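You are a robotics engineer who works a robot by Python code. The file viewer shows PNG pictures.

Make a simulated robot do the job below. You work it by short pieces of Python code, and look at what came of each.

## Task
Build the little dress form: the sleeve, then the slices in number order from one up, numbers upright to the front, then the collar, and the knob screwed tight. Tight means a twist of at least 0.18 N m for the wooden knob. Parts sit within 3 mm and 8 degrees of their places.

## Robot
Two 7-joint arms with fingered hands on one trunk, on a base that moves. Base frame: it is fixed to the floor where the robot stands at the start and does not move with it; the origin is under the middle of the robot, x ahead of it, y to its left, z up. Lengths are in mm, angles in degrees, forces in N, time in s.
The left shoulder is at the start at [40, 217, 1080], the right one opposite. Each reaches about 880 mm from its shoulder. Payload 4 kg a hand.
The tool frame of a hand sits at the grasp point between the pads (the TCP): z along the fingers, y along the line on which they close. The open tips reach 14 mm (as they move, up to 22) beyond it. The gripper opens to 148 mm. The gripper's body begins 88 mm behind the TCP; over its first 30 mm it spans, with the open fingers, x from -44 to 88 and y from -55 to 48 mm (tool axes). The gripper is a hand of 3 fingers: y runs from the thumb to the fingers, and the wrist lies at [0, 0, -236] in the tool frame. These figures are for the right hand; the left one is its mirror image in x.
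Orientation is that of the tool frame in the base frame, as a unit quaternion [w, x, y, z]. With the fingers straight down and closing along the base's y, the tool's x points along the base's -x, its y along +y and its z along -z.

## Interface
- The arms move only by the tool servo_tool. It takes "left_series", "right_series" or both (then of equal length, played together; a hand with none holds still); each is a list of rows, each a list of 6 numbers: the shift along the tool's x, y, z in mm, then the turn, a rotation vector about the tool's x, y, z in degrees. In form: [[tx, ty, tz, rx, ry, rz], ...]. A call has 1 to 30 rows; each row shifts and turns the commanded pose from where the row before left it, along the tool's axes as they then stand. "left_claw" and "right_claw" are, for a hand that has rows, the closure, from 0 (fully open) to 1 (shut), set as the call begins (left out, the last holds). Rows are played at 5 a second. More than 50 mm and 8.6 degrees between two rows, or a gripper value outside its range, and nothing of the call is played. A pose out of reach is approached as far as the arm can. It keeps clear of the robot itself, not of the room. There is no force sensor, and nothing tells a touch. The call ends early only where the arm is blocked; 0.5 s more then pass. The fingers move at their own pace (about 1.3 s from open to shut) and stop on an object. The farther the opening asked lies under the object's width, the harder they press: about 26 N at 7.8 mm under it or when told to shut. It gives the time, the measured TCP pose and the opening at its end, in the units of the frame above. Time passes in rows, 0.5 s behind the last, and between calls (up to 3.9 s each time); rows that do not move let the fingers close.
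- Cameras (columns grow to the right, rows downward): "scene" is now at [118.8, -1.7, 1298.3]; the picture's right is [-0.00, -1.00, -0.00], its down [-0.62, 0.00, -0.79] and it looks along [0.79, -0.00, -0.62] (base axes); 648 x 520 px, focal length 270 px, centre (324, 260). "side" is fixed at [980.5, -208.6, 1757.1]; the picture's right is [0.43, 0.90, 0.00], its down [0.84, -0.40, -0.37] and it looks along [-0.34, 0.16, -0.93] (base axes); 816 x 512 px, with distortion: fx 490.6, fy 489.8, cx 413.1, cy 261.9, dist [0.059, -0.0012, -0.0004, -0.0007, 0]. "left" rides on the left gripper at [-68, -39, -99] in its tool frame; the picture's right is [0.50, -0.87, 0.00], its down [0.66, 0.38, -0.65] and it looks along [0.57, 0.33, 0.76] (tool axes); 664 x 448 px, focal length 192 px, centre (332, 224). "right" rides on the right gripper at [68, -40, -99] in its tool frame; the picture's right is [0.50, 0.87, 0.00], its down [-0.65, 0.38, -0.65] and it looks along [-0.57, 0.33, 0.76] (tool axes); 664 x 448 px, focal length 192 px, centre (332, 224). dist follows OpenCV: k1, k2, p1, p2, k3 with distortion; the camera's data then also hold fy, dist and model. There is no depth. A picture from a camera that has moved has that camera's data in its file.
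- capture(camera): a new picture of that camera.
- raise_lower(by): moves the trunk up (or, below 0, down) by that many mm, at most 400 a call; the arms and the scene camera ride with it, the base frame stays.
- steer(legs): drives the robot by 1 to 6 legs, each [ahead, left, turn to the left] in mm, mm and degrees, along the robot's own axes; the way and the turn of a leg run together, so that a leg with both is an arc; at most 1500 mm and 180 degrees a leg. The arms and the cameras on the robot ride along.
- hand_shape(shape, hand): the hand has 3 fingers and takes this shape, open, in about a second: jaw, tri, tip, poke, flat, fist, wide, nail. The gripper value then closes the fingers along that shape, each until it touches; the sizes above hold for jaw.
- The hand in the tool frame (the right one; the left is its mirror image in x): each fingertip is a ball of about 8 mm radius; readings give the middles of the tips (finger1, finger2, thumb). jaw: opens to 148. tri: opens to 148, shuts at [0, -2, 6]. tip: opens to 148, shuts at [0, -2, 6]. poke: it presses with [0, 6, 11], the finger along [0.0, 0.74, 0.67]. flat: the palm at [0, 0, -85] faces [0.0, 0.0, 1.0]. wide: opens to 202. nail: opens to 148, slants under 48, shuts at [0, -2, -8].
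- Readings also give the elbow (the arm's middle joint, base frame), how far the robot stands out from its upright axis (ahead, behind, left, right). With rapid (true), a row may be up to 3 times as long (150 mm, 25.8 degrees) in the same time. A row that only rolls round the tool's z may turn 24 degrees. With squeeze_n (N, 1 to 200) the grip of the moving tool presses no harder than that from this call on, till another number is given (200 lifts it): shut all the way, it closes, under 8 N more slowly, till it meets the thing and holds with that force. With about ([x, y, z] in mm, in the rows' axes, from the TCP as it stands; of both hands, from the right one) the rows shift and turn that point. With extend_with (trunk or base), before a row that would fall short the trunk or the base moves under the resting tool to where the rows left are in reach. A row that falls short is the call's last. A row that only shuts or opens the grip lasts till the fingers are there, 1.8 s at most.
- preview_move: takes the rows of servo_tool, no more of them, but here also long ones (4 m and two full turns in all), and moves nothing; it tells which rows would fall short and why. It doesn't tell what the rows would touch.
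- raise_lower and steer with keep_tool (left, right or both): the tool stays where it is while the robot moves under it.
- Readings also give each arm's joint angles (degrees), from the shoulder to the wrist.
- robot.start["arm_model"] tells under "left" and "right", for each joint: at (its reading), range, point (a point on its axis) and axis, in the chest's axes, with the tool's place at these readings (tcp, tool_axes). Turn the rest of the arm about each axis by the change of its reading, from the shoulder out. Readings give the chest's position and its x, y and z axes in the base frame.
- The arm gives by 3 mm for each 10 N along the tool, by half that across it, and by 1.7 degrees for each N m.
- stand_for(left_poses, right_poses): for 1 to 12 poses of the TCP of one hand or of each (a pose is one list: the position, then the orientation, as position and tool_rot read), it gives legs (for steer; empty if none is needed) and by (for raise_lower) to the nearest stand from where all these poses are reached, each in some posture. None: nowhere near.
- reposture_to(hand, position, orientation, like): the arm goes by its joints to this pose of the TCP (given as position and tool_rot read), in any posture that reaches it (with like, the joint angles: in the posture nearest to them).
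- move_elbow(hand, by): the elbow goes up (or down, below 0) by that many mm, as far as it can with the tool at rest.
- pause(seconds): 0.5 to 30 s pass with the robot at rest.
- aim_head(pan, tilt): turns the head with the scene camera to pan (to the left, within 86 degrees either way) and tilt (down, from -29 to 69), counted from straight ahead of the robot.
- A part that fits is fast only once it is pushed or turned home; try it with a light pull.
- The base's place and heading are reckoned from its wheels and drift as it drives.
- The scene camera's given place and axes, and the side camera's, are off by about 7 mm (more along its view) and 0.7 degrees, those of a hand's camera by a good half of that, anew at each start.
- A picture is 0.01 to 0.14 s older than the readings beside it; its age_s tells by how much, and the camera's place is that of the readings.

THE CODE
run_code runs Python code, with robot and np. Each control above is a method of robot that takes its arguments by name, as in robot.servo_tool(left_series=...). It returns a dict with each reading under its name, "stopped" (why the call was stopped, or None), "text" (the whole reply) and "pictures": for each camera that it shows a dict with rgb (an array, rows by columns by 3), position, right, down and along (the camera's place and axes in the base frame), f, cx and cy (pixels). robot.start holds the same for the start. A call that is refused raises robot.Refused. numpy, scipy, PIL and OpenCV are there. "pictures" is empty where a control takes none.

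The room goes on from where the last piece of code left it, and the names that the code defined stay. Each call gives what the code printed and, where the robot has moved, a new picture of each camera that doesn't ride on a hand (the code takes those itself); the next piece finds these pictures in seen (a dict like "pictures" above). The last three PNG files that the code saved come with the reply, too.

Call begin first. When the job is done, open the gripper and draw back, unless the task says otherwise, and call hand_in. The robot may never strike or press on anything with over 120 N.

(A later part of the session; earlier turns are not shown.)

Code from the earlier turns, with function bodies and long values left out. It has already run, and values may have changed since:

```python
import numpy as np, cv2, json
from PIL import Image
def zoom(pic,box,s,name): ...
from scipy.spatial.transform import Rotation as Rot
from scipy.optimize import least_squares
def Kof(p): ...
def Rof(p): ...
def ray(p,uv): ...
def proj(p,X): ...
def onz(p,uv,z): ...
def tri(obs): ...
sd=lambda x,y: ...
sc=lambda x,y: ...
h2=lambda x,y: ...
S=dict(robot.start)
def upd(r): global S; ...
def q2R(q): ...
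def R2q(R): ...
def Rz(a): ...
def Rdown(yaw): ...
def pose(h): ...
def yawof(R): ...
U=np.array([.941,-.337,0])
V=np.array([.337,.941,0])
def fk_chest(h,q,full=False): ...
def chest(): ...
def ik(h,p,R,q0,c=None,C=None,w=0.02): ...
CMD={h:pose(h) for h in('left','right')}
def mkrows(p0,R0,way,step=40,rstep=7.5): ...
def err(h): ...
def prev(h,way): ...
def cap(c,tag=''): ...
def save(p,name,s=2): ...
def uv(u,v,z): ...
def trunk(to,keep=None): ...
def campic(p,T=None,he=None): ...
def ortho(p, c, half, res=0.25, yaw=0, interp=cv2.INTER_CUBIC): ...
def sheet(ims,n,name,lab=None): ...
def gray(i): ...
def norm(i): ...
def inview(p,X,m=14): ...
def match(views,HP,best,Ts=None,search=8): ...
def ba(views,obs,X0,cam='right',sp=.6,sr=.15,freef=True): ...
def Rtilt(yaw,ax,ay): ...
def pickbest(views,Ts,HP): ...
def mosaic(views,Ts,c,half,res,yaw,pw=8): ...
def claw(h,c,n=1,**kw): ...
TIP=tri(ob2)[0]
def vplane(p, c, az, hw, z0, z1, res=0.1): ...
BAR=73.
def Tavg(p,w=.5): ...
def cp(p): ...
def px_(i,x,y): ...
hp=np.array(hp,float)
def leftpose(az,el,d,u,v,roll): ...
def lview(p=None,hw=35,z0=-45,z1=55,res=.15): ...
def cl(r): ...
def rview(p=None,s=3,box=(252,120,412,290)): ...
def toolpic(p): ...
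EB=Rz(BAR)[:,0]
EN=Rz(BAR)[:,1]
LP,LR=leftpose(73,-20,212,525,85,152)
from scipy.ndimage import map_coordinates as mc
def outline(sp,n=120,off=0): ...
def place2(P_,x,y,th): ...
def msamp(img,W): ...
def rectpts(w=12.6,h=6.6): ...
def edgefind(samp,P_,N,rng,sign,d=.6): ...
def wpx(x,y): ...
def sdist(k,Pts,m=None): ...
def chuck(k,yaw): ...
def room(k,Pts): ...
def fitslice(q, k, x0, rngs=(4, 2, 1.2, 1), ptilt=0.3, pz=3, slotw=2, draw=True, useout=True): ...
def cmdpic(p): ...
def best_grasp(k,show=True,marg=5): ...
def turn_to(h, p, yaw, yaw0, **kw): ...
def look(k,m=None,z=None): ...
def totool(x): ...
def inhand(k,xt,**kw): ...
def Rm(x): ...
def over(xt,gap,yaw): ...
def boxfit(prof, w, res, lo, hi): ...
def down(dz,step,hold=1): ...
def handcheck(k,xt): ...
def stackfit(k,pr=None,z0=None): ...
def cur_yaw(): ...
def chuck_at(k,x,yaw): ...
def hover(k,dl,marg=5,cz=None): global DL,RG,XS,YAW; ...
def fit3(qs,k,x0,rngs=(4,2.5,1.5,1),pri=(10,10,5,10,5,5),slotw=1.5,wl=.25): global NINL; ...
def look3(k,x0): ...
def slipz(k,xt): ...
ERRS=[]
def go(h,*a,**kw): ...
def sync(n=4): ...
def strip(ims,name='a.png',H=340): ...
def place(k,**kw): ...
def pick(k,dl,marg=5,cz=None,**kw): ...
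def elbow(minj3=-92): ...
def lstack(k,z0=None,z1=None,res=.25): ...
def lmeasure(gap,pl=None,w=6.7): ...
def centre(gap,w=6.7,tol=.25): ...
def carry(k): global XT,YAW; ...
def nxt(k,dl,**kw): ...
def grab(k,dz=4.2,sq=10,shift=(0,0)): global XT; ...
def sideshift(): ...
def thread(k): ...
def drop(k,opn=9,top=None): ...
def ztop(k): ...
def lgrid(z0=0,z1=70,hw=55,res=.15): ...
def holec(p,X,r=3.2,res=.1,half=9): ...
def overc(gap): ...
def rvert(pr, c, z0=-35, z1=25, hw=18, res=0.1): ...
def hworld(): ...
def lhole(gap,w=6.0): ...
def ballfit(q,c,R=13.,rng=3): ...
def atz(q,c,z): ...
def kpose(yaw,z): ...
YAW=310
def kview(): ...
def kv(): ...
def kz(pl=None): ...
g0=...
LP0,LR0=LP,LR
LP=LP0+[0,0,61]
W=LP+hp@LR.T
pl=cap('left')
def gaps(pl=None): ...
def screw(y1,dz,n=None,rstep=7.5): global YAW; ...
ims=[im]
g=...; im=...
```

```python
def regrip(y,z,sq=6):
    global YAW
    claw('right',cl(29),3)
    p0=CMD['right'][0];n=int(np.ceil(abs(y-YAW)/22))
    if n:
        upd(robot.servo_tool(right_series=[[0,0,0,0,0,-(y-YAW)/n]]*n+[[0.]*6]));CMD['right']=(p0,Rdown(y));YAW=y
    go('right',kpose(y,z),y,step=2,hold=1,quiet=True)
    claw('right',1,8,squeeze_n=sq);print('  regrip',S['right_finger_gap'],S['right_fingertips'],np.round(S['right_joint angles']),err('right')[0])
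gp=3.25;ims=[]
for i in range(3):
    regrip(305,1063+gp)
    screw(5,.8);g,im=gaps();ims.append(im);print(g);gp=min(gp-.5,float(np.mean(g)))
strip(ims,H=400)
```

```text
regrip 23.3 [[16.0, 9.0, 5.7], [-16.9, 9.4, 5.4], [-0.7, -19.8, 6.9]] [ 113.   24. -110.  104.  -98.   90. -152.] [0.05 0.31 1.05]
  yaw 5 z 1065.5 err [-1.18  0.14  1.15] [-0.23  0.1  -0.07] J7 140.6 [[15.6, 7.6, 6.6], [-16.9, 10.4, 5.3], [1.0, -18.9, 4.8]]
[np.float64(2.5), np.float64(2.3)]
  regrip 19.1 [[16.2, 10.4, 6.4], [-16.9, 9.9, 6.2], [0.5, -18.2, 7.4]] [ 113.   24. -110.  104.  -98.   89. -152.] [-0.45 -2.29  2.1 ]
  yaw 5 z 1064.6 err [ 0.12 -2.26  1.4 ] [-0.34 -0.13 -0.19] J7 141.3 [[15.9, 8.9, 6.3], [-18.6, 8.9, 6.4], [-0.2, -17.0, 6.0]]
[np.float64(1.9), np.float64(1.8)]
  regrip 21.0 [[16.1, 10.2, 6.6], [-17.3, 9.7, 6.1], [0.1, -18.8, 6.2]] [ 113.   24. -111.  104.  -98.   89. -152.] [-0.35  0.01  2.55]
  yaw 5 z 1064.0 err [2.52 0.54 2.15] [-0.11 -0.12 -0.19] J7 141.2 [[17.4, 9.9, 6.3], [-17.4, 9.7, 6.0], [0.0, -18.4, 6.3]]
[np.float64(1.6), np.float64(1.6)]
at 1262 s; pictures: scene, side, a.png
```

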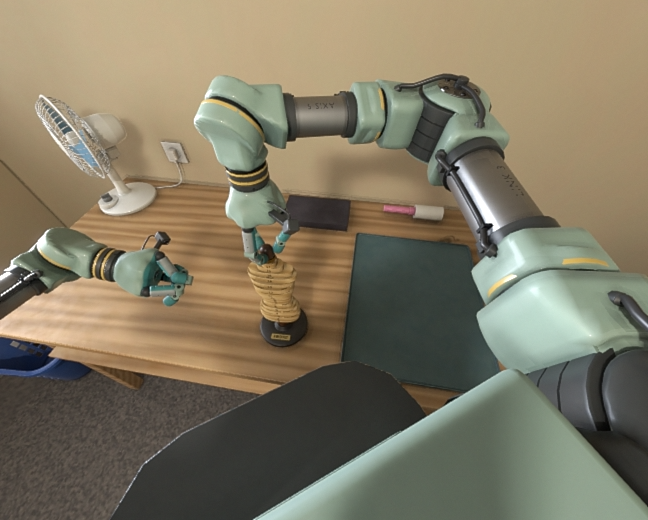

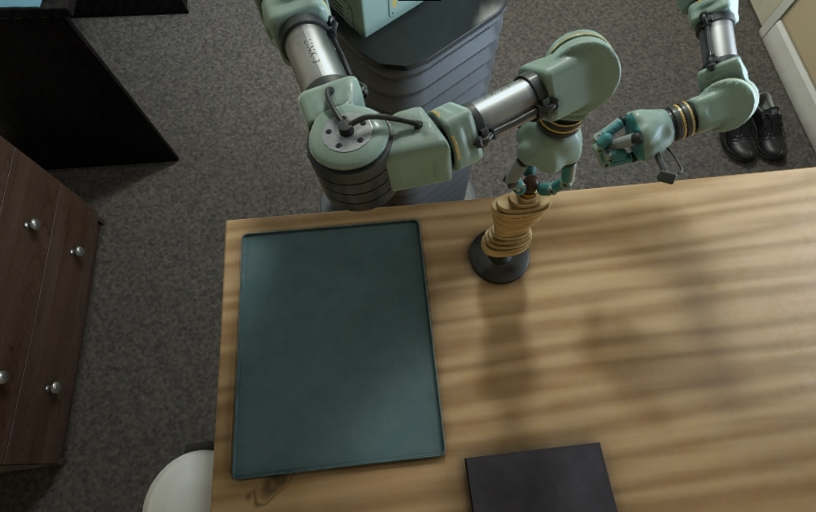

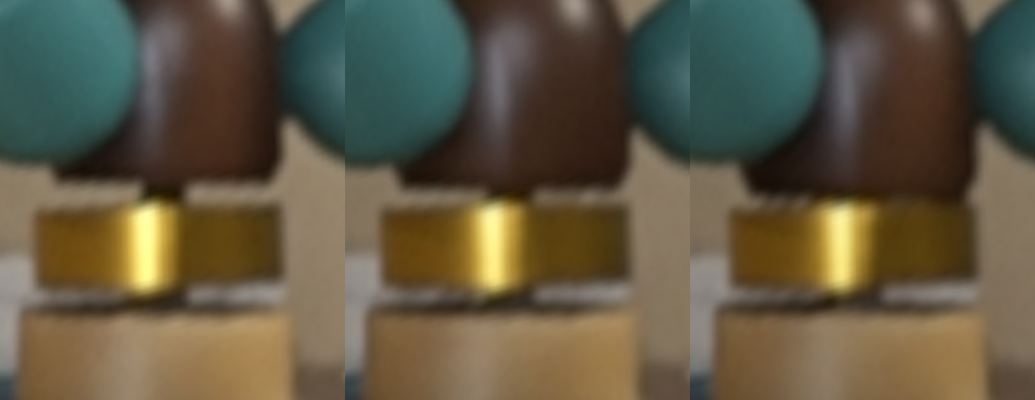

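```python
def labelimg(pl): return ortho(cp(pl),TIP*[1,1,0]+EN*43+[0,0,760],(42,24),.25,BAR+180)
def labelang(pl,ref=None):
    I=labelimg(pl).astype(np.float32);m=((I[...,0]-I[...,2])>35)&(I[...,1]>.8*I[...,0])&(I[...,1]>70)
    m=cv2.morphologyEx(m.astype(np.uint8),cv2.MORPH_CLOSE,np.ones((15,15)))
    n,l,st,ce=cv2.connectedComponentsWithStats(m);j=l[96,168] or 1+st[1:,4].argmax();ys,xs=np.nonzero(l==j)
    (cx,cy),(w,h),a=cv2.minAreaRect(np.c_[xs,ys].astype(np.float32));a=(a+45)%90-45
    return round(-a,1),round((cx-168)*.25,1),round(max(w,h)*.25,1)
sync(6)
regrip(305,1064.5);ims=[];L0=cap('left');print(labelang(L0));lb=[labelimg(L0)]
for y in (255,205,155,105,55,5):
    screw(y,.1);pl=cap('left');a=labelang(pl);print(a);ims.append(gaps(pl)[1]);lb.append(labelimg(pl))
    if abs(a[1]-labelang(L0)[1])>2: print('stand turns');break
strip(ims,H=300);sheet(lb,4,'b.png')
```

```text
regrip 21.2 [[16.2, 8.6, 5.6], [-16.2, 8.3, 6.2], [0.1, -19.9, 6.4]] [ 113.   24. -111.  104.  -98.   89. -152.] [ 1.05 -0.99  1.1 ]
(-0.0, 8.5, 67.0)
  yaw 255 z 1064.4 err [ 0.37 -0.33  0.5 ] [0.09 0.07 0.05] J7 -102.3 [[17.4, 9.1, 6.1], [-16.2, 8.3, 6.2], [0.1, -19.9, 6.4]]
(-0.0, 8.6, 66.7)
  yaw 205 z 1064.3 err [ 1.46 -0.64  2.1 ] [ 0.02 -0.11  0.29] J7 -53.3 [[16.1, 8.5, 6.0], [-16.0, 7.9, 6.0], [0.1, -19.9, 6.4]]
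(0.7, 8.5, 67.3)
  yaw 155 z 1064.2 err [ 0.85 -0.21  1.8 ] [-0.16 -0.2   0.04] J7 -3.4 [[16.1, 8.5, 6.0], [-16.0, 7.9, 6.0], [0.1, -19.9, 6.4]]
(-0.0, 8.5, 67.0)
  yaw 105 z 1064.1 err [ 1.5  -1.58  1.5 ] [-0.23 -0.11 -0.05] J7 45.5 [[15.3, 7.7, 5.7], [-17.0, 8.5, 5.9], [0.1, -19.9, 6.4]]
(-0.0, 8.4, 67.2)
  yaw 55 z 1064.0 err [ 0.67 -0.17  2.3 ] [-0.21  0.15  0.18] J7 93.5 [[16.1, 8.8, 5.1], [-15.9, 12.4, 5.8], [0.4, -18.4, 6.3]]
(0.4, -0.5, 49.5)
stand turns
at 1284 s; pictures: scene, side, a.png, b.png
```

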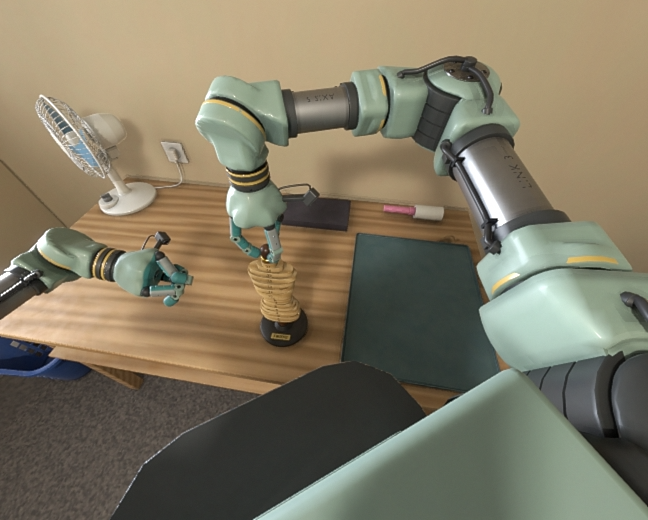

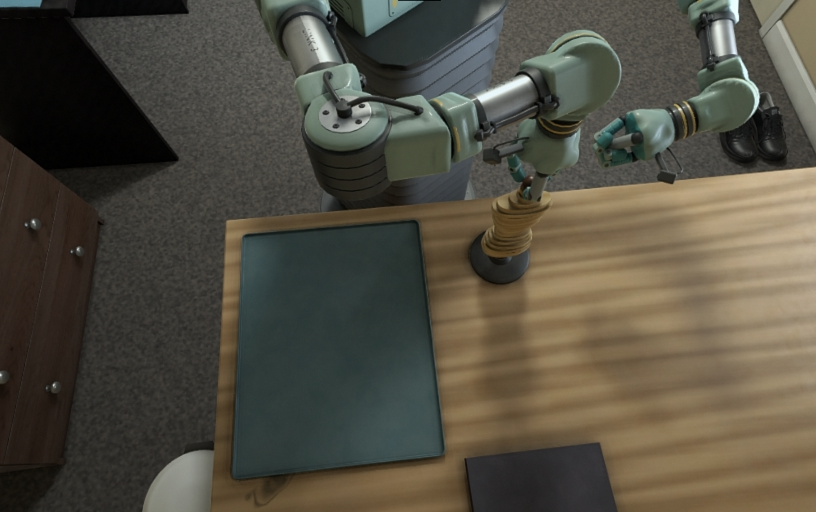

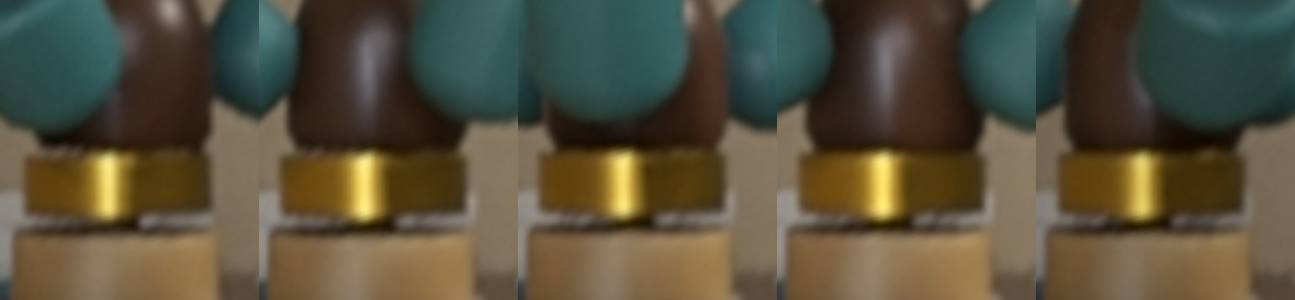

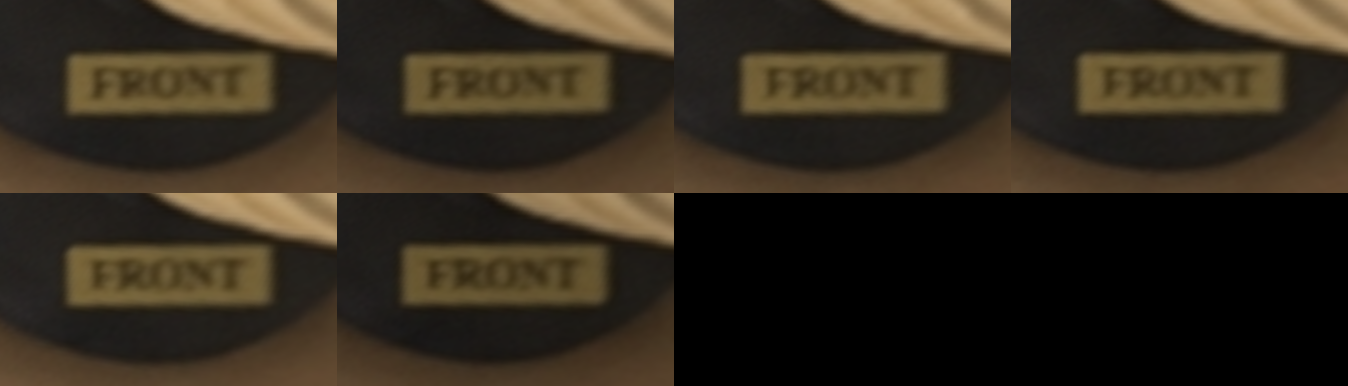

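```python
LT=labelimg(L0)[45:125,60:280,0].astype(np.float32)
def labelshift(pl=None):
    I=labelimg(pl or cap('left'))[...,0].astype(np.float32);m=cv2.matchTemplate(I,LT,cv2.TM_CCOEFF_NORMED);y,x=np.unravel_index(m.argmax(),m.shape)
    return round(float(np.degrees((x-60)*.25/43)),1),round((y-45)*.25,1)
def knobimg(pr):
    c=pr['rgb'][192:252,308:356].astype(np.float32);g=np.log(c[...,0]+5)-0*c[...,1];c=(c/np.percentile(c[15:45,14:34,0],60)*130).clip(0,255)
    return cv2.resize(c.astype(np.uint8),None,fx=6,fy=6,interpolation=cv2.INTER_CUBIC)
ims=[knobimg(cap('right'))];lv=[]
for y in (45,35,25,15):
    screw(y,0,rstep=5);pr=cap('right');ims.append(knobimg(pr));pl=cap('left');print(labelshift(pl));lv.append(lview(pl,18,-26,18,.12))
strip(ims,H=360);strip(lv,'b.png',H=360)
```

```text
yaw 45 z 1064.0 err [ 1.85 -0.59  2.8 ] [-0.04  0.11  0.03] J7 103.2 [[16.0, 10.4, 7.8], [-17.8, 8.8, 5.9], [-0.3, -17.9, 6.1]]
(-1.0, np.float64(-0.2))
  yaw 35 z 1064.0 err [ 1.4  -0.71  2.6 ] [-0.03  0.11  0.17] J7 112.8 [[16.0, 9.2, 5.9], [-16.8, 10.3, 6.1], [-0.1, -18.8, 6.2]]
(-0.7, np.float64(-0.2))
  yaw 25 z 1064.0 err [2.6  0.59 3.  ] [0.11 0.02 0.07] J7 122.3 [[15.4, 12.2, 6.9], [-15.1, 10.9, 5.3], [-0.1, -18.8, 6.2]]
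(-0.7, np.float64(-0.5))
  yaw 15 z 1064.0 err [0.68 0.3  2.2 ] [ 0.16 -0.33  0.17] J7 132.0 [[15.6, 9.9, 5.3], [-15.1, 10.9, 5.3], [0.1, -17.5, 6.6]]
(-0.7, np.float64(-0.2))
at 1290 s; pictures: scene, side, a.png, b.png
```

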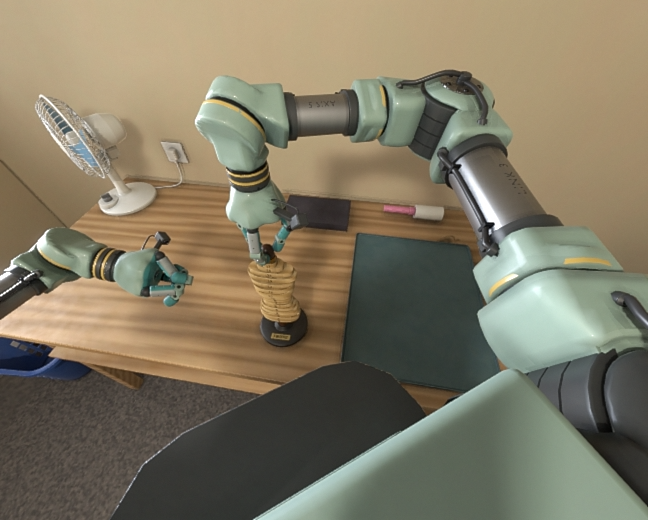

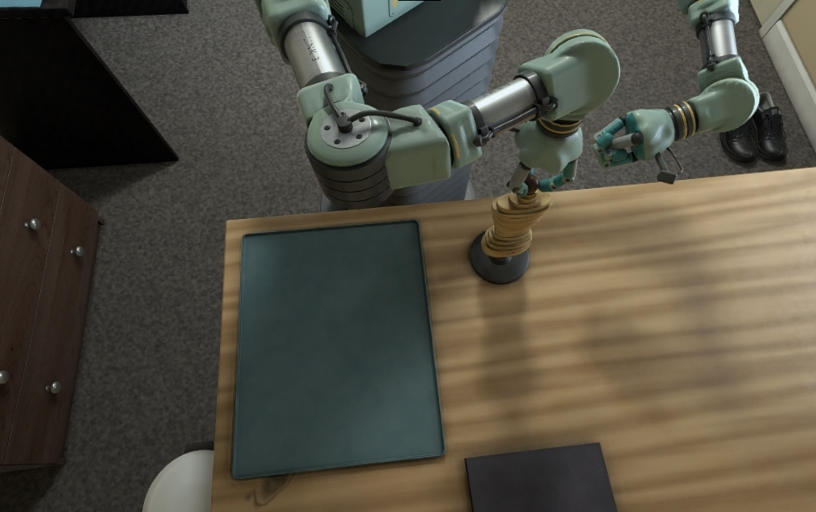

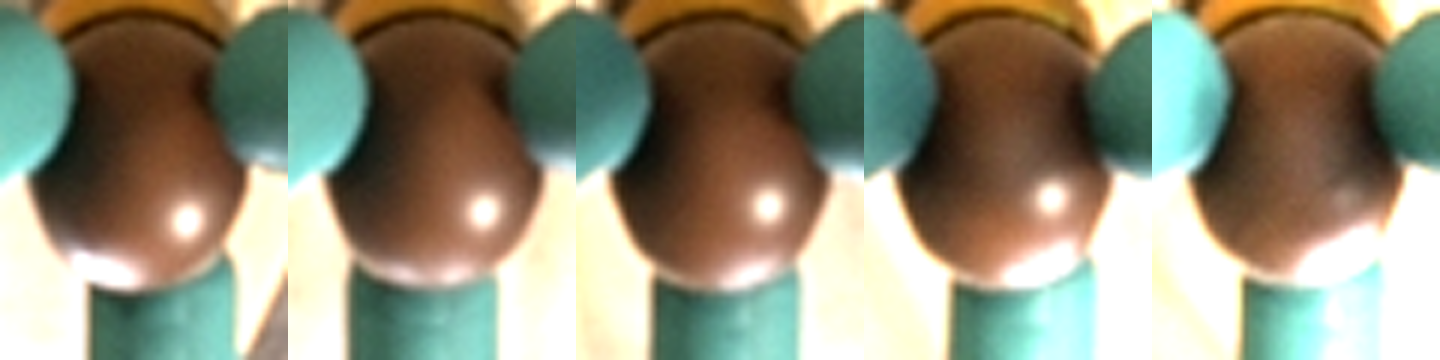

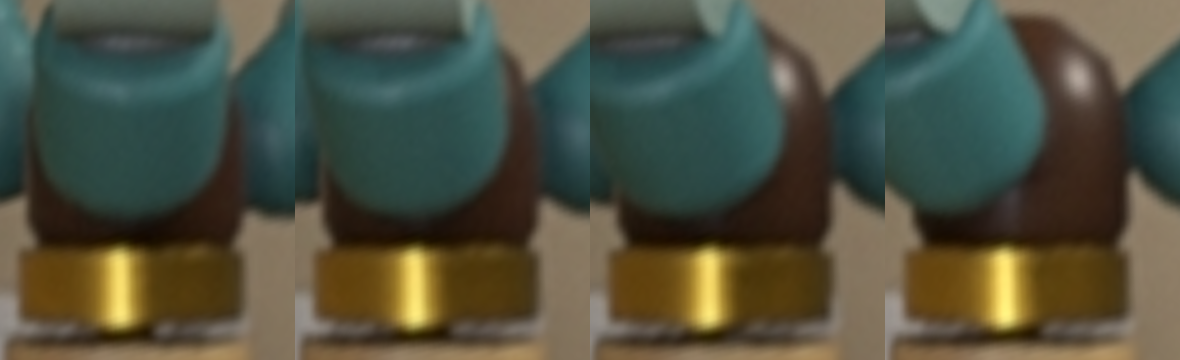

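```python
def relpose(pa,pb):
    # hand motion from picture a to b, from points on the table top
    qa=cmdpic(pa);A=cv2.cvtColor(pa['rgb'],cv2.COLOR_RGB2GRAY);B=cv2.cvtColor(pb['rgb'],cv2.COLOR_RGB2GRAY)
    yy,xx=np.mgrid[0:448,0:664];d=np.stack([(xx-332)/qa['f'],(yy-224)/qa['f'],np.ones_like(xx)],-1)@Rof(qa)
    t=(752-qa['position'][2])/np.minimum(d[...,2],-1e-3);X=qa['position']+d*t[...,None]
    ok=(X@U>455)&(X@U<1060)&(X@V>-215)&(X@V<1000)&(t<1500)&(yy<350)
    fm=np.zeros((448,664),np.uint8);cv2.rectangle(fm,(160,165),(500,448),1,-1)
    for z in range(760,1070,10):
        u=proj(qa,[TIP[0],TIP[1],z]);cv2.circle(fm,tuple(int(a) for a in u),int((62 if z>800 else 0)*230/(qa['position'][2]-z+40)),1,-1)
    ok&=(fm==0)
    nrm=lambda I:(lambda g:(g-cv2.GaussianBlur(g,(0,0),5)))(cv2.GaussianBlur(np.log(I.astype(np.float32)+12),(0,0),1))
    a,b=nrm(A),nrm(B);ok=cv2.erode(ok.astype(np.uint8),np.ones((9,9)))>0;ok[:6]=0;ok[:,:6]=0;ok[:,-6:]=0
    gy,gx=np.gradient(a);ok&=np.hypot(gx,gy)>.006;Xs=X[ok][::2];av=a[ok][::2];p0,R0=pa['cmd']
    def f(z):
        q=campic(pa,(p0+z[:3],Rot.from_rotvec(np.radians(z[3:])).as_matrix()@R0));c=(Xs-q['position'])@Rof(q).T;u=c[:,:2]/c[:,2:]*q['f']+[332,224]
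        return np.r_[(mc(b,[u[:,1],u[:,0]],order=1,mode='nearest')-av)/.01,z[:3]/1.,z[3:]/.5]
    def jac(z): return np.stack([(f(z+e*h)-f(z-e*h))/(2*h) for e,h in zip(np.eye(6),[.3]*3+[.05]*3)],1)
    return least_squares(f,np.zeros(6),jac=jac,loss='soft_l1').x
def letgo():
    pa=cap('right');e0=err('right')[1][2];j0=S['right_joint angles'][6];claw('right',cl(29),3);pb=cap('right');z=relpose(pa,pb)
    print(f'  on letting go the hand moved {z[:3]} turned {z[3:]} -> {-z[5]/1.7:.2f} N m; readings {e0:.2f} -> {err("right")[1][2]:.2f}, J7 {j0} -> {S["right_joint angles"][6]}');return pb
pb=letgo()
pl=cap('left');KREF=pl;print(labelshift(pl))
strip([lview(pl,22,-30,20,.1),rview(pb,6,(297,180,367,260))],H=500)
```

```text
on letting go the hand moved [-0.52  0.11  0.03] turned [-0.04  0.02 -0.04] -> 0.03 N m; readings 0.17 -> 0.17, J7 132.0 -> 132.0
(-1.0, np.float64(-0.5))
at 1292 s; pictures: scene, side, a.png
```

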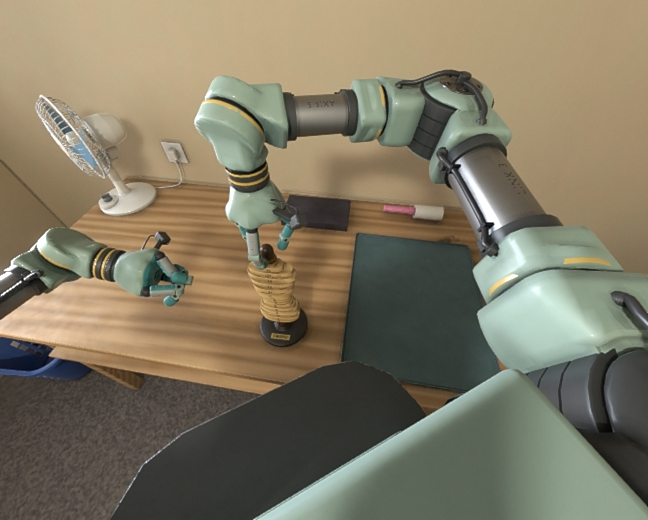

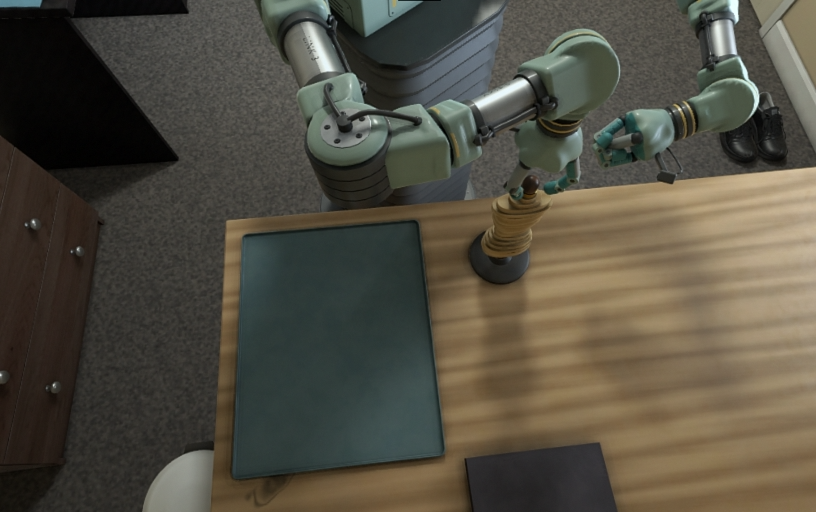

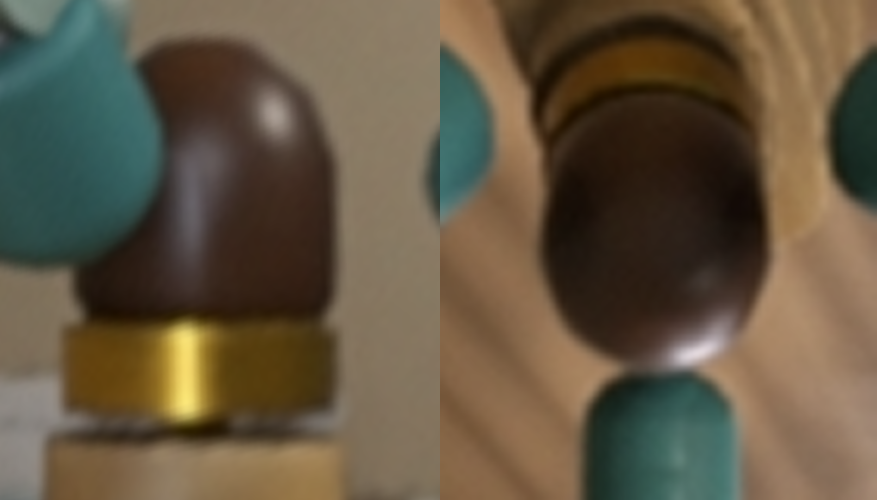

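```python
def grain(pl):
    I=vplane(cp(pl),TIP,BAR+90,17,-14,18,.1).astype(np.float32);I=cv2.GaussianBlur(I,(0,0),4)
    g=(I[...,0]-I[...,2]);return cv2.applyColorMap(np.clip((g-10)*5,0,255).astype(np.uint8),cv2.COLORMAP_VIRIDIS)[...,::-1]
def inspect():
    global YAW
    claw('right',cl(42),3)
    n=int(np.ceil(abs(103-YAW)/22))
    if n: upd(robot.servo_tool(right_series=[[0,0,0,0,0,-(103-YAW)/n]]*n+[[0.]*6]));CMD['right']=(CMD['right'][0],Rdown(103));YAW=103
    pl=cap('left');return pl,cap('right')
def twist(y0,y1,sq,stepd=20):
    global YAW
    regrip(y0,1062.5,sq);y=y0
    while y>y1:
        y-=stepd;n=4;way=[(kpose(YAW-stepd*i/n,CMD['right'][0][2]),YAW-stepd*i/n) for i in range(1,n+1)]
        go('right',*way[-1],via=way[:-1],quiet=True);YAW=y;s=labelshift();print(f'  yaw {y} lag {err("right")[1][2]:.2f} err {err("right")[0]} stand {s[0]} {s[1]}',S['right_fingertips'])
        if abs(s[0]-ST0)>3: print('stand turns');break
    letgo()
ST0=-.7
IN=[inspect()]
twist(163,103,12);IN.append(inspect())
strip([a for pl,pr in IN for a in (lview(pl,17,-14,18,.1),grain(pl),knobimg(pr))],H=300)
```

```text
regrip 22.0 [[14.1, 8.0, 6.3], [-16.1, 9.2, 6.2], [0.0, -21.2, 6.0]] [ 108.   25. -104.  104. -105.   97.  -11.] [ 0.67 -1.05  3.2 ]
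  yaw 143 lag 0.17 err [ 0.31 -0.99  1.5 ] stand -1.0 0.2 [[15.1, 6.8, 6.0], [-13.9, 9.5, 6.2], [0.0, -21.2, 6.0]]
  yaw 123 lag 0.28 err [1.25 0.52 1.4 ] stand -5.3 -3.2 [[13.3, 9.5, 6.3], [-16.1, 6.0, 5.3], [0.0, -21.2, 6.0]]
stand turns
  on letting go the hand moved [-0.67 -0.69  0.99] turned [-0.04  0.05 -0.2 ] -> 0.12 N m; readings 0.28 -> 0.13, J7 27.9 -> 27.9
at 1309 s; pictures: scene, side, a.png
```

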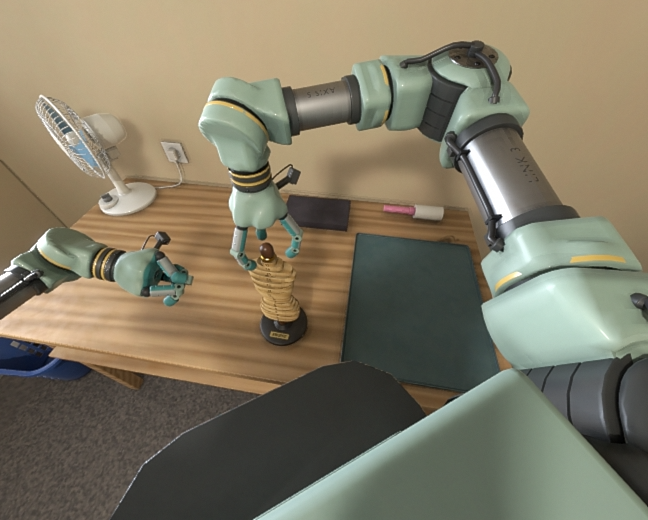

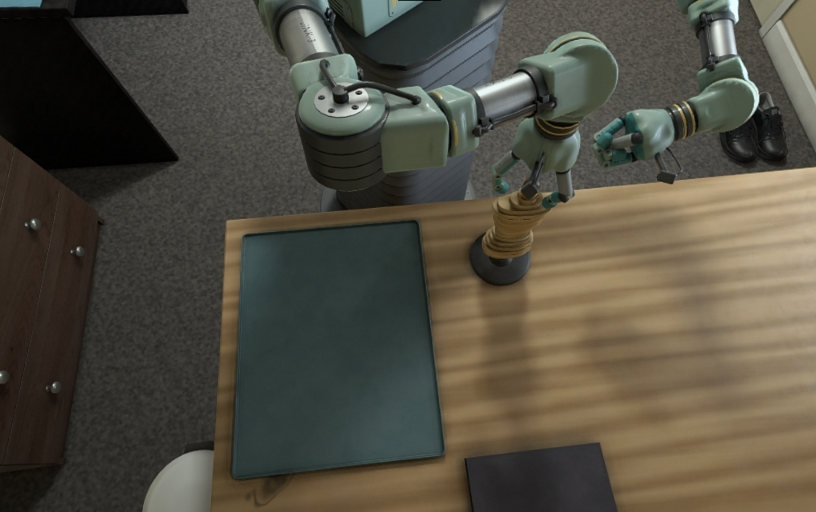

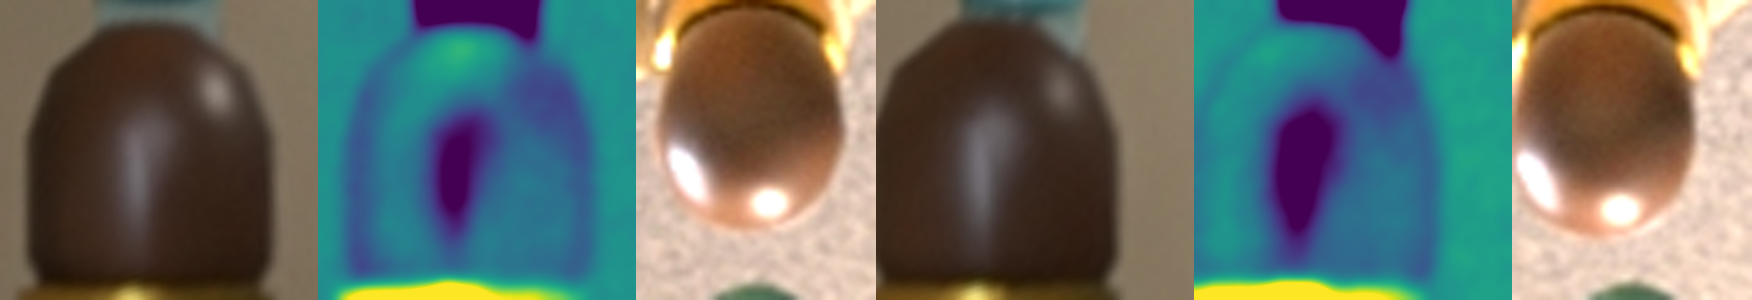

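```python
claw('right',cl(50),2)
go('right',[*CMD['right'][0][:2],1105],step=12,hold=2);sync(5)
def standpose(show='a.png'):
    global YAW
    obs=[];ims=[];angs=[]
    for y in (313,223):
        turn_to('right',[*TIP[:2],1100],y,YAW,hold=2,quiet=True);YAW=y
        p=cap('right');q=cp(p);c,Ra,n=ballfit(q,[TIP[0]+2,TIP[1],1057],13.5,4);obs.append((q,proj(q,c)))
        ims.append(ortho(q,[TIP[0],TIP[1],760],75,.3,BAR+180))
    X,e=tri(obs);print('knob',X,e,'shift along bar, to front',(X-TIP)@EB,(X-TIP)@EN);sheet(ims,2,show);return X
KX=standpose()
```

```text
right at [ 684.3  144.2 1107.5] err [-0.95 -2.48  2.5 ] [ 0.25 -0.05  0.24] gap 83.3 q [ 109   26  -98  103 -107  105   44] cz 1242.2
knob [ 689.68  149.36 1057.86] [array([-0.8,  0.9]), array([-0.8, -1. ])] shift along bar, to front 2.578335447882238 -3.502056282976892
at 1322 s; pictures: scene, side, a.png
```

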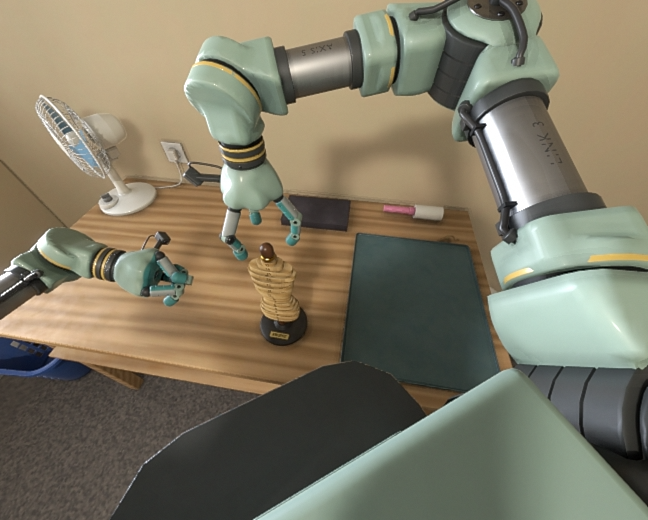

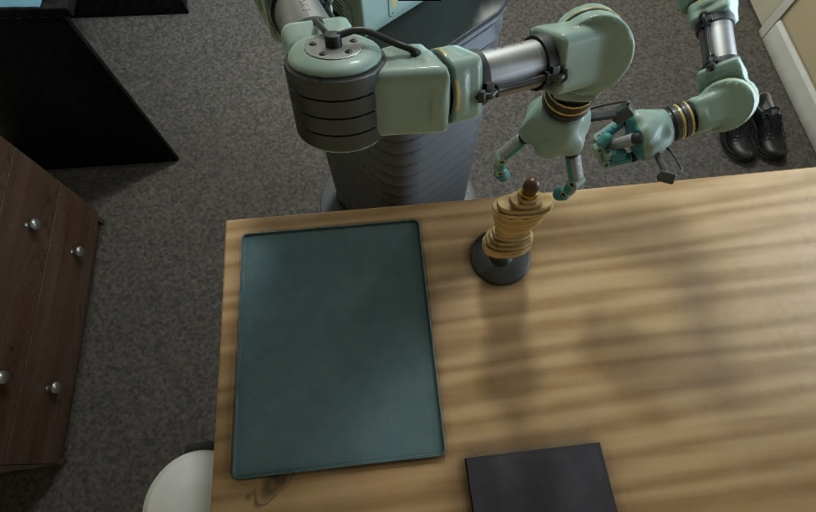

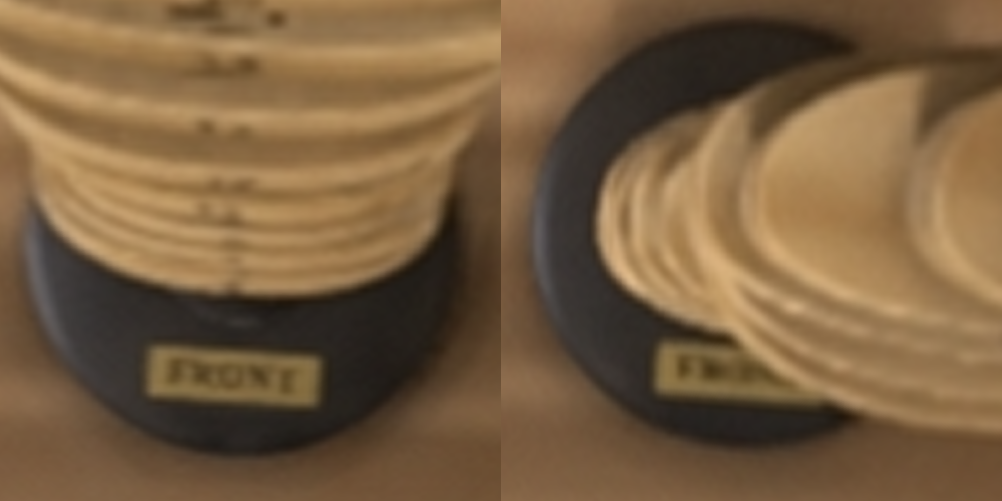

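```python
HT=np.array([0,0,-19.5]);AX=np.array([689.4,148.9,0])
turn_to('right',kpose(163,1100),163,YAW,hold=1,quiet=True);YAW=163
go('right',kpose(163,1064.5),step=6,hold=2,claw=cl(34))
pl=cap('left');LT=labelimg(pl)[35:125,45:275,0].astype(np.float32)
def labelshift(pl=None):
    I=labelimg(pl or cap('left'))[...,0].astype(np.float32);m=cv2.matchTemplate(I,LT,cv2.TM_CCOEFF_NORMED);y,x=np.unravel_index(m.argmax(),m.shape)
    return round(float(np.degrees((x-45)*.25/43)),1),round(float((y-35)*.25),1)
claw('right',1,6,squeeze_n=20);print(S['right_fingertips'],err('right'),labelshift())
go('right',kpose(163,1059.5),step=1.5,hold=1,check=False);ims=[lview(None,25,-30,22,.12)]
for i in range(5):
    y=YAW-8;go('right',kpose(y,1059.5),y,rstep=4,quiet=True,check=False);YAW=y;s=labelshift();e=err('right')
    print(f'  yaw {y} lag {e[1][2]:.2f} err {e[0]} stand {s}',S['right_fingertips'])
    if abs(s[0])>2.5 or e[1][2]>1.0: break
ims.append(lview(None,25,-30,22,.12))
pa=cap('right');e0=err('right')[1][2]
go('right',CMD['right'][0]+[0,0,4],step=2,quiet=True,check=False);pm=cap('right');pb=letgo()
ims.append(lview(None,25,-30,22,.12));print(labelshift());strip(ims,H=420)
```

```text
right at [ 689.5  149.5 1067.6] err [0.1 0.6 3.1] [-0.16 -0.32 -0.14] gap 52.6 q [ 108   25 -103  104 -106   98  -12] cz 1242.2
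[[16.8, 9.1, 5.5], [-15.0, 9.3, 6.2], [0.0, -17.1, 5.3]] (array([0.1, 1.1, 1. ]), array([-0.16, -0.32, -0.14])) (0.0, 0.0)
right at [ 689.1  150.  1065.4] err [-0.3  1.1  5.9] [-0.05 -0.34 -0.02] gap 23.0 q [ 107   25 -103  103 -106   97  -12] cz 1241.3
  yaw 155 lag 0.51 err [-0.8  1.4  5.8] stand (0.0, 0.0) [[16.8, 9.1, 5.5], [-13.7, 10.7, 4.6], [0.0, -17.1, 5.3]]
  yaw 147 lag 0.48 err [0.1 1.5 5.5] stand (-1.0, -0.2) [[16.8, 9.1, 5.5], [-13.2, 9.6, 5.6], [0.0, -17.1, 5.3]]
  yaw 139 lag 0.65 err [0.2 1.6 5.3] stand (-1.0, -0.2) [[16.9, 10.7, 5.0], [-13.2, 9.6, 5.6], [0.0, -17.1, 5.3]]
  yaw 131 lag 0.84 err [0.8 1.7 4.3] stand (-3.3, -1.0) [[15.6, 10.7, 5.4], [-13.5, 8.4, 4.5], [-0.8, -18.6, 5.0]]
  on letting go the hand moved [-0.53 -1.06  1.83] turned [-0.06  0.02 -0.43] -> 0.25 N m; readings 0.48 -> -0.03, J7 19.3 -> 19.4
(-7.7, -2.8)
at 1340 s; pictures: scene, side, a.png
```

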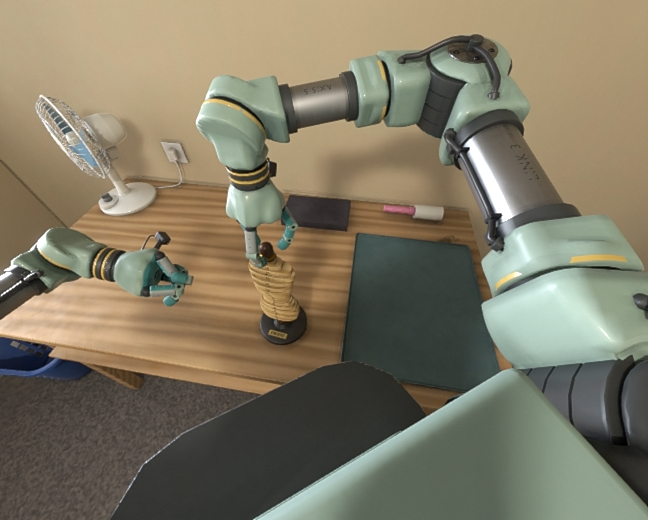

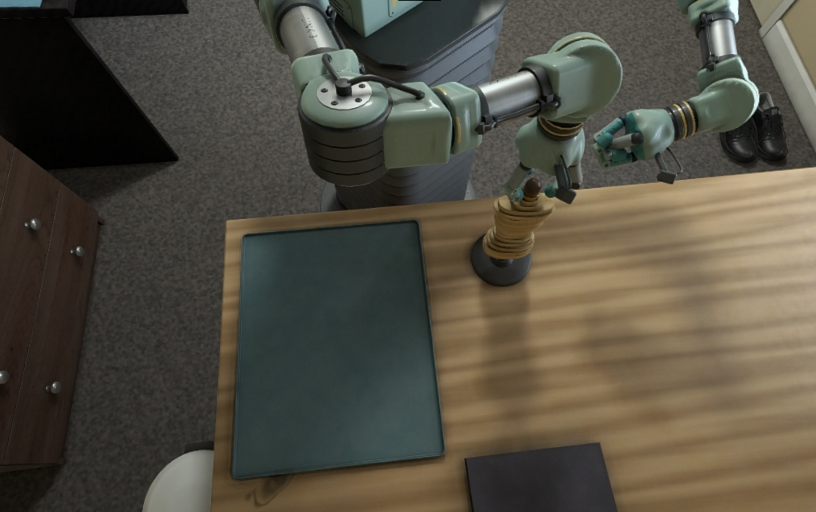

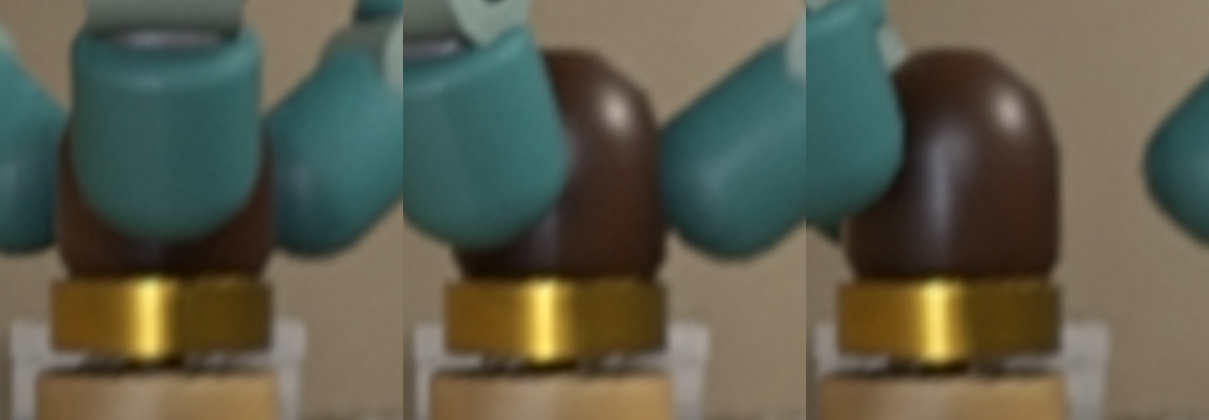

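```python
claw('right',cl(50),2)
go('right',[*CMD['right'][0][:2],1115],step=12,hold=2,check=False);ERRS[:]=ERRS[-1:]*3;sync(3)
_t=TIP.copy();TIP=TIP+[5,2,0]
def standpose():
    global YAW
    obs=[];ims=[]
    for y in (223,313):
        turn_to('right',[*TIP[:2],1110],y,YAW,hold=2,quiet=True);YAW=y
        p=cap('right');q=cp(p);c,Ra,n=ballfit(q,[TIP[0],TIP[1],1057],13.5,4);obs.append((q,proj(q,c)))
    X,e=tri(obs);print('knob',X,e,'shift',X[:2]-_t[:2]);return X,q
KX,q=standpose()
a=ortho(q,[KX[0],KX[1],760],75,.25,BAR+180);b=rview(q,4,(262,80,402,240))
TIP=np.r_[KX[:2],_t[2]]
LPb=LP0+[-5,20,-60];print((LPb+hp@LR.T)[:,2].min())
go('left',LPb,LR,step=15,hold=2,via=[(LP+[-5,20,0],LR)])
c=lview(None,62,-305,28,.35)
strip([a,b],'a.png',H=560);Image.fromarray(c).save('b.png')
```

```text
right at [ 689.7  148.9 1117.7] err [0.3 0.  2.7] [ 0.22 -0.35 -0.03] gap 83.6 q [ 111   25  -99  101 -105  105   15] cz 1242.3
knob [ 690.85  150.73 1058.57] [array([0.3, 0.4]), array([ 0.4, -0.4])] shift [5.27 2.81]
842.5929617804638
left at [652.2 293.9 893.5] err [0.24 0.46 0.35] [ 0.3  -0.03 -0.26] gap 0.0 q [  62   28  -86   55  -63   98 -110] cz 1242.3
at 1354 s; pictures: scene, side, a.png, b.png
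```

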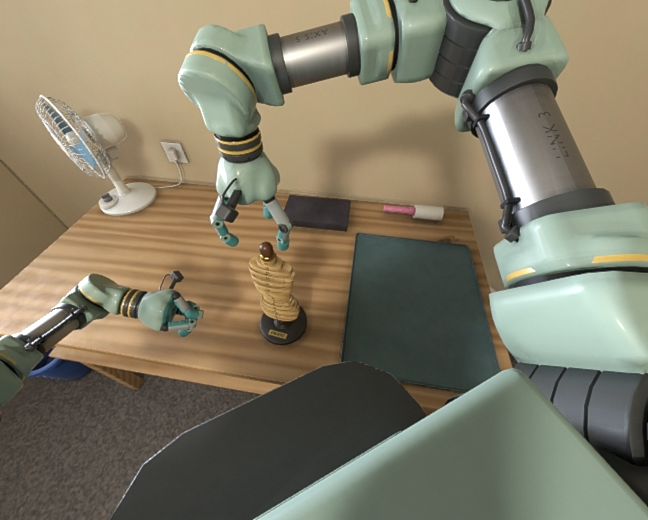

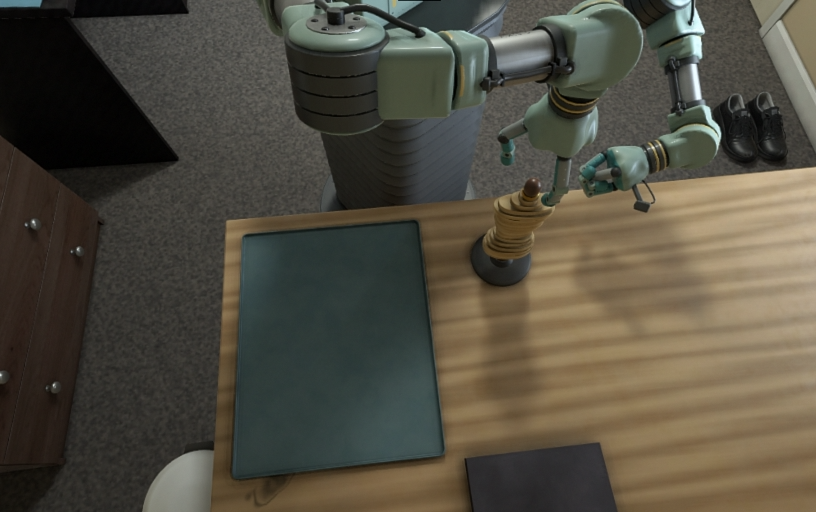

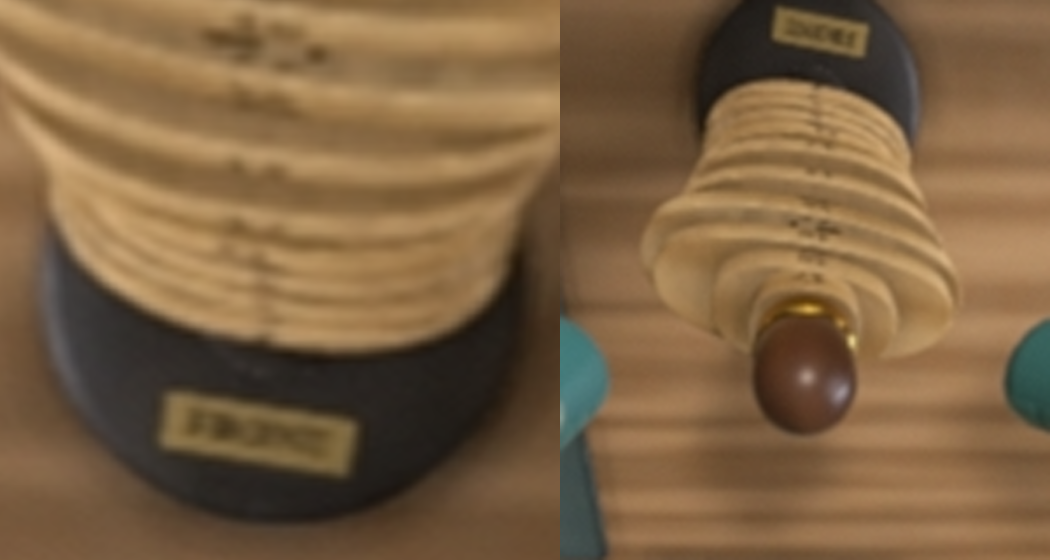

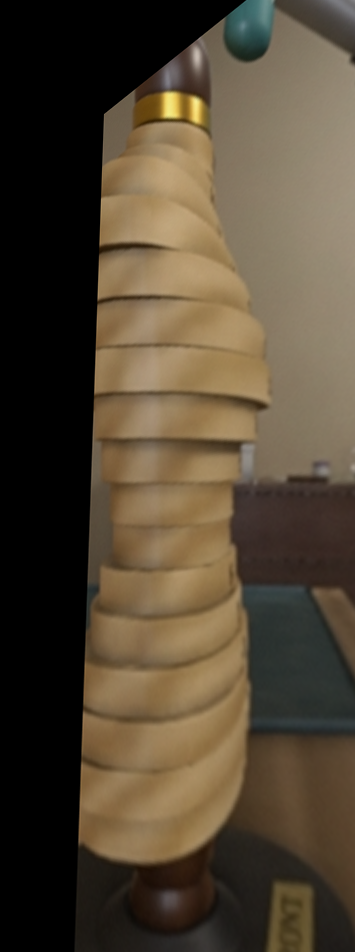

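```python
print(CMD['right'][0], CMD['left'][0])
go('right',CMD['right'][0]+np.array([0,0,70.]),hold=1)
go('left',CMD['left'][0]+np.array([-30,110,60.]),hold=1)
print(S.get('text','')[:1500])
```

```text
[ 690.58  149.92 1110.  ] [651.96 293.44 893.15]
right at [ 689.9  152.2 1181.4] err [-0.68  2.28  1.4 ] [ 0.37 -0.29 -0.29] gap 83.6 q [ 122   23 -105   96  -93  103 -172] cz 1242.8
left at [622.  404.1 952.4] err [ 0.04  0.66 -0.75] [-0.13  0.06 -0.05] gap 0.0 q [  68   40  -88   57  -66  113 -118] cz 1242.8
t: 1356.9
left_position: [622.0, 404.1, 952.4]
left_tool_rot: [-0.218, -0.128, 0.803, -0.539]
left_finger_gap: 0.0
left_shape: fist
left_fingertips: [[13.7, -11.3, -51.7], [-16.7, -9.8, -67.1], [0.4, 50.7, -62.1]]
left_joint angles: [67.5, 40.0, -87.7, 56.9, -66.5, 113.2, -118.1]
left_elbow: [405.2, 605.1, 1129.9]
right_position: [689.4, 152.7, 1181.2]
right_tool_rot: [0.001, 0.401, 0.916, 0.004]
right_finger_gap: 83.6
right_shape: jaw
right_fingertips: [[43.5, 24.5, 5.1], [-43.1, 25.4, 5.9], [-0.3, -50.0, 5.7]]
right_joint angles: [122.5, 22.7, -105.0, 96.0, -93.3, 103.3, -171.6]
right_elbow: [624.9, -124.3, 1423.5]
left joints allow a turn about the tool's z of: [50.0, -310.0]
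trunk travel left (down, up): [-414.0, 92.0]
robot x, y, heading: [210.0, 105.5, 15.0]
stands out: [642.0, 276.0, 493.0, 399.0]
chest position: [216.4, 109.4, 1242.8]
chest axes: [[0.966, 0.2586, -0.005], [-0.2586, 0.966, -0.0006], [0.0047, 0.0019, 1.0]]
head pan, tilt: [-25.0, 50.0]
at 1357 s; pictures: scene, side
```

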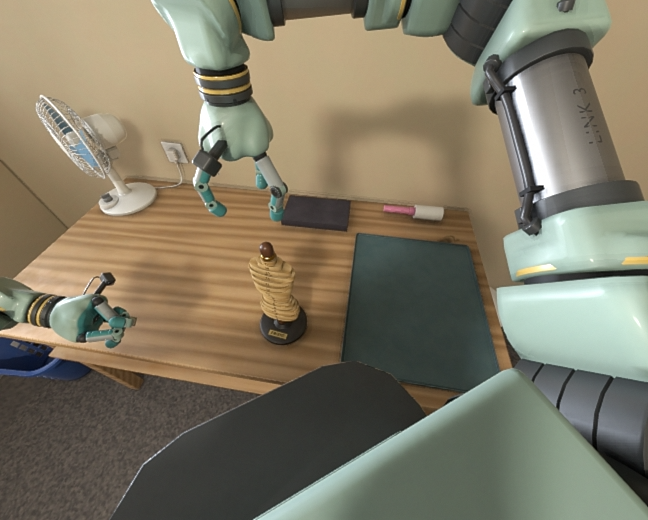

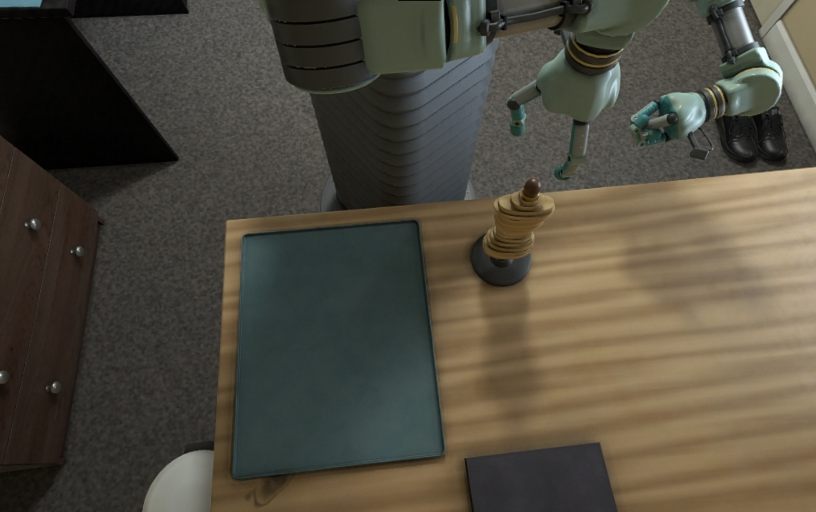

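```python
turn_to('right',[650,-80,1180],200,313)
claw('right',0,3)
r=robot.hand_shape(shape='jaw',hand='left')
print(r['stopped'])
r=robot.pause(seconds=2)
print(r['text'][:900])
from PIL import Image
a=robot.capture(camera='scene')['pictures']['scene']['rgb']
b=robot.capture(camera='side')['pictures']['side']['rgb']
A=Image.fromarray(a[225:355,230:330]).resize((600,780),Image.LANCZOS)
B=Image.fromarray(b[165:295,460:570]).resize((660,780),Image.LANCZOS)
W=Image.new('RGB',(1260,780));W.paste(A,(0,0));W.paste(B,(600,0));W.save('final.png')
```

```text
right at [ 652.   -80.6 1180.8] err [ 2.  -0.6  0.8] [0.23 0.04 0.04] gap 83.6 q [ 132   59 -109  120 -102  117  -76] cz 1242.3
None
t: 1365.7
left_position: [621.7, 403.5, 952.7]
left_tool_rot: [-0.219, -0.127, 0.804, -0.539]
left_finger_gap: 148.1
left_shape: jaw
left_fingertips: [[-70.9, 40.5, 5.8], [70.8, 40.9, 5.8], [-0.4, -82.0, 5.7]]
left_joint angles: [67.5, 40.0, -87.8, 56.8, -66.5, 113.3, -118.2]
left_elbow: [405.2, 605.1, 1129.9]
right_position: [651.7, -80.7, 1180.9]
right_tool_rot: [-0.002, 0.985, 0.175, 0.0]
right_finger_gap: 147.6
right_shape: jaw
right_fingertips: [[71.0, 41.3, 5.8], [-71.5, 40.9, 6.0], [-0.1, -82.3, 5.3]]
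right_joint angles: [132.5, 59.1, -109.2, 119.6, -102.2, 116.8, -76.2]
right_elbow: [541.1, -339.1, 1380.2]
trunk travel left (down, up): [-414.0, 92.0]
robot x, y, heading: [210.0, 105.6, 15.0]
stands out: [641.0, 276.0, 492.0, 588.0]
chest position: [217.7, 108.2, 1242.3]
chest axes: [[0.966, 0.2586, -0.0042], [-0.2586, 0.966, 0.0002], [0.0041, 0.0009, 1.0]]
head pan, tilt: [-25.0,
at 1366 s; pictures: scene, side, final.png
```

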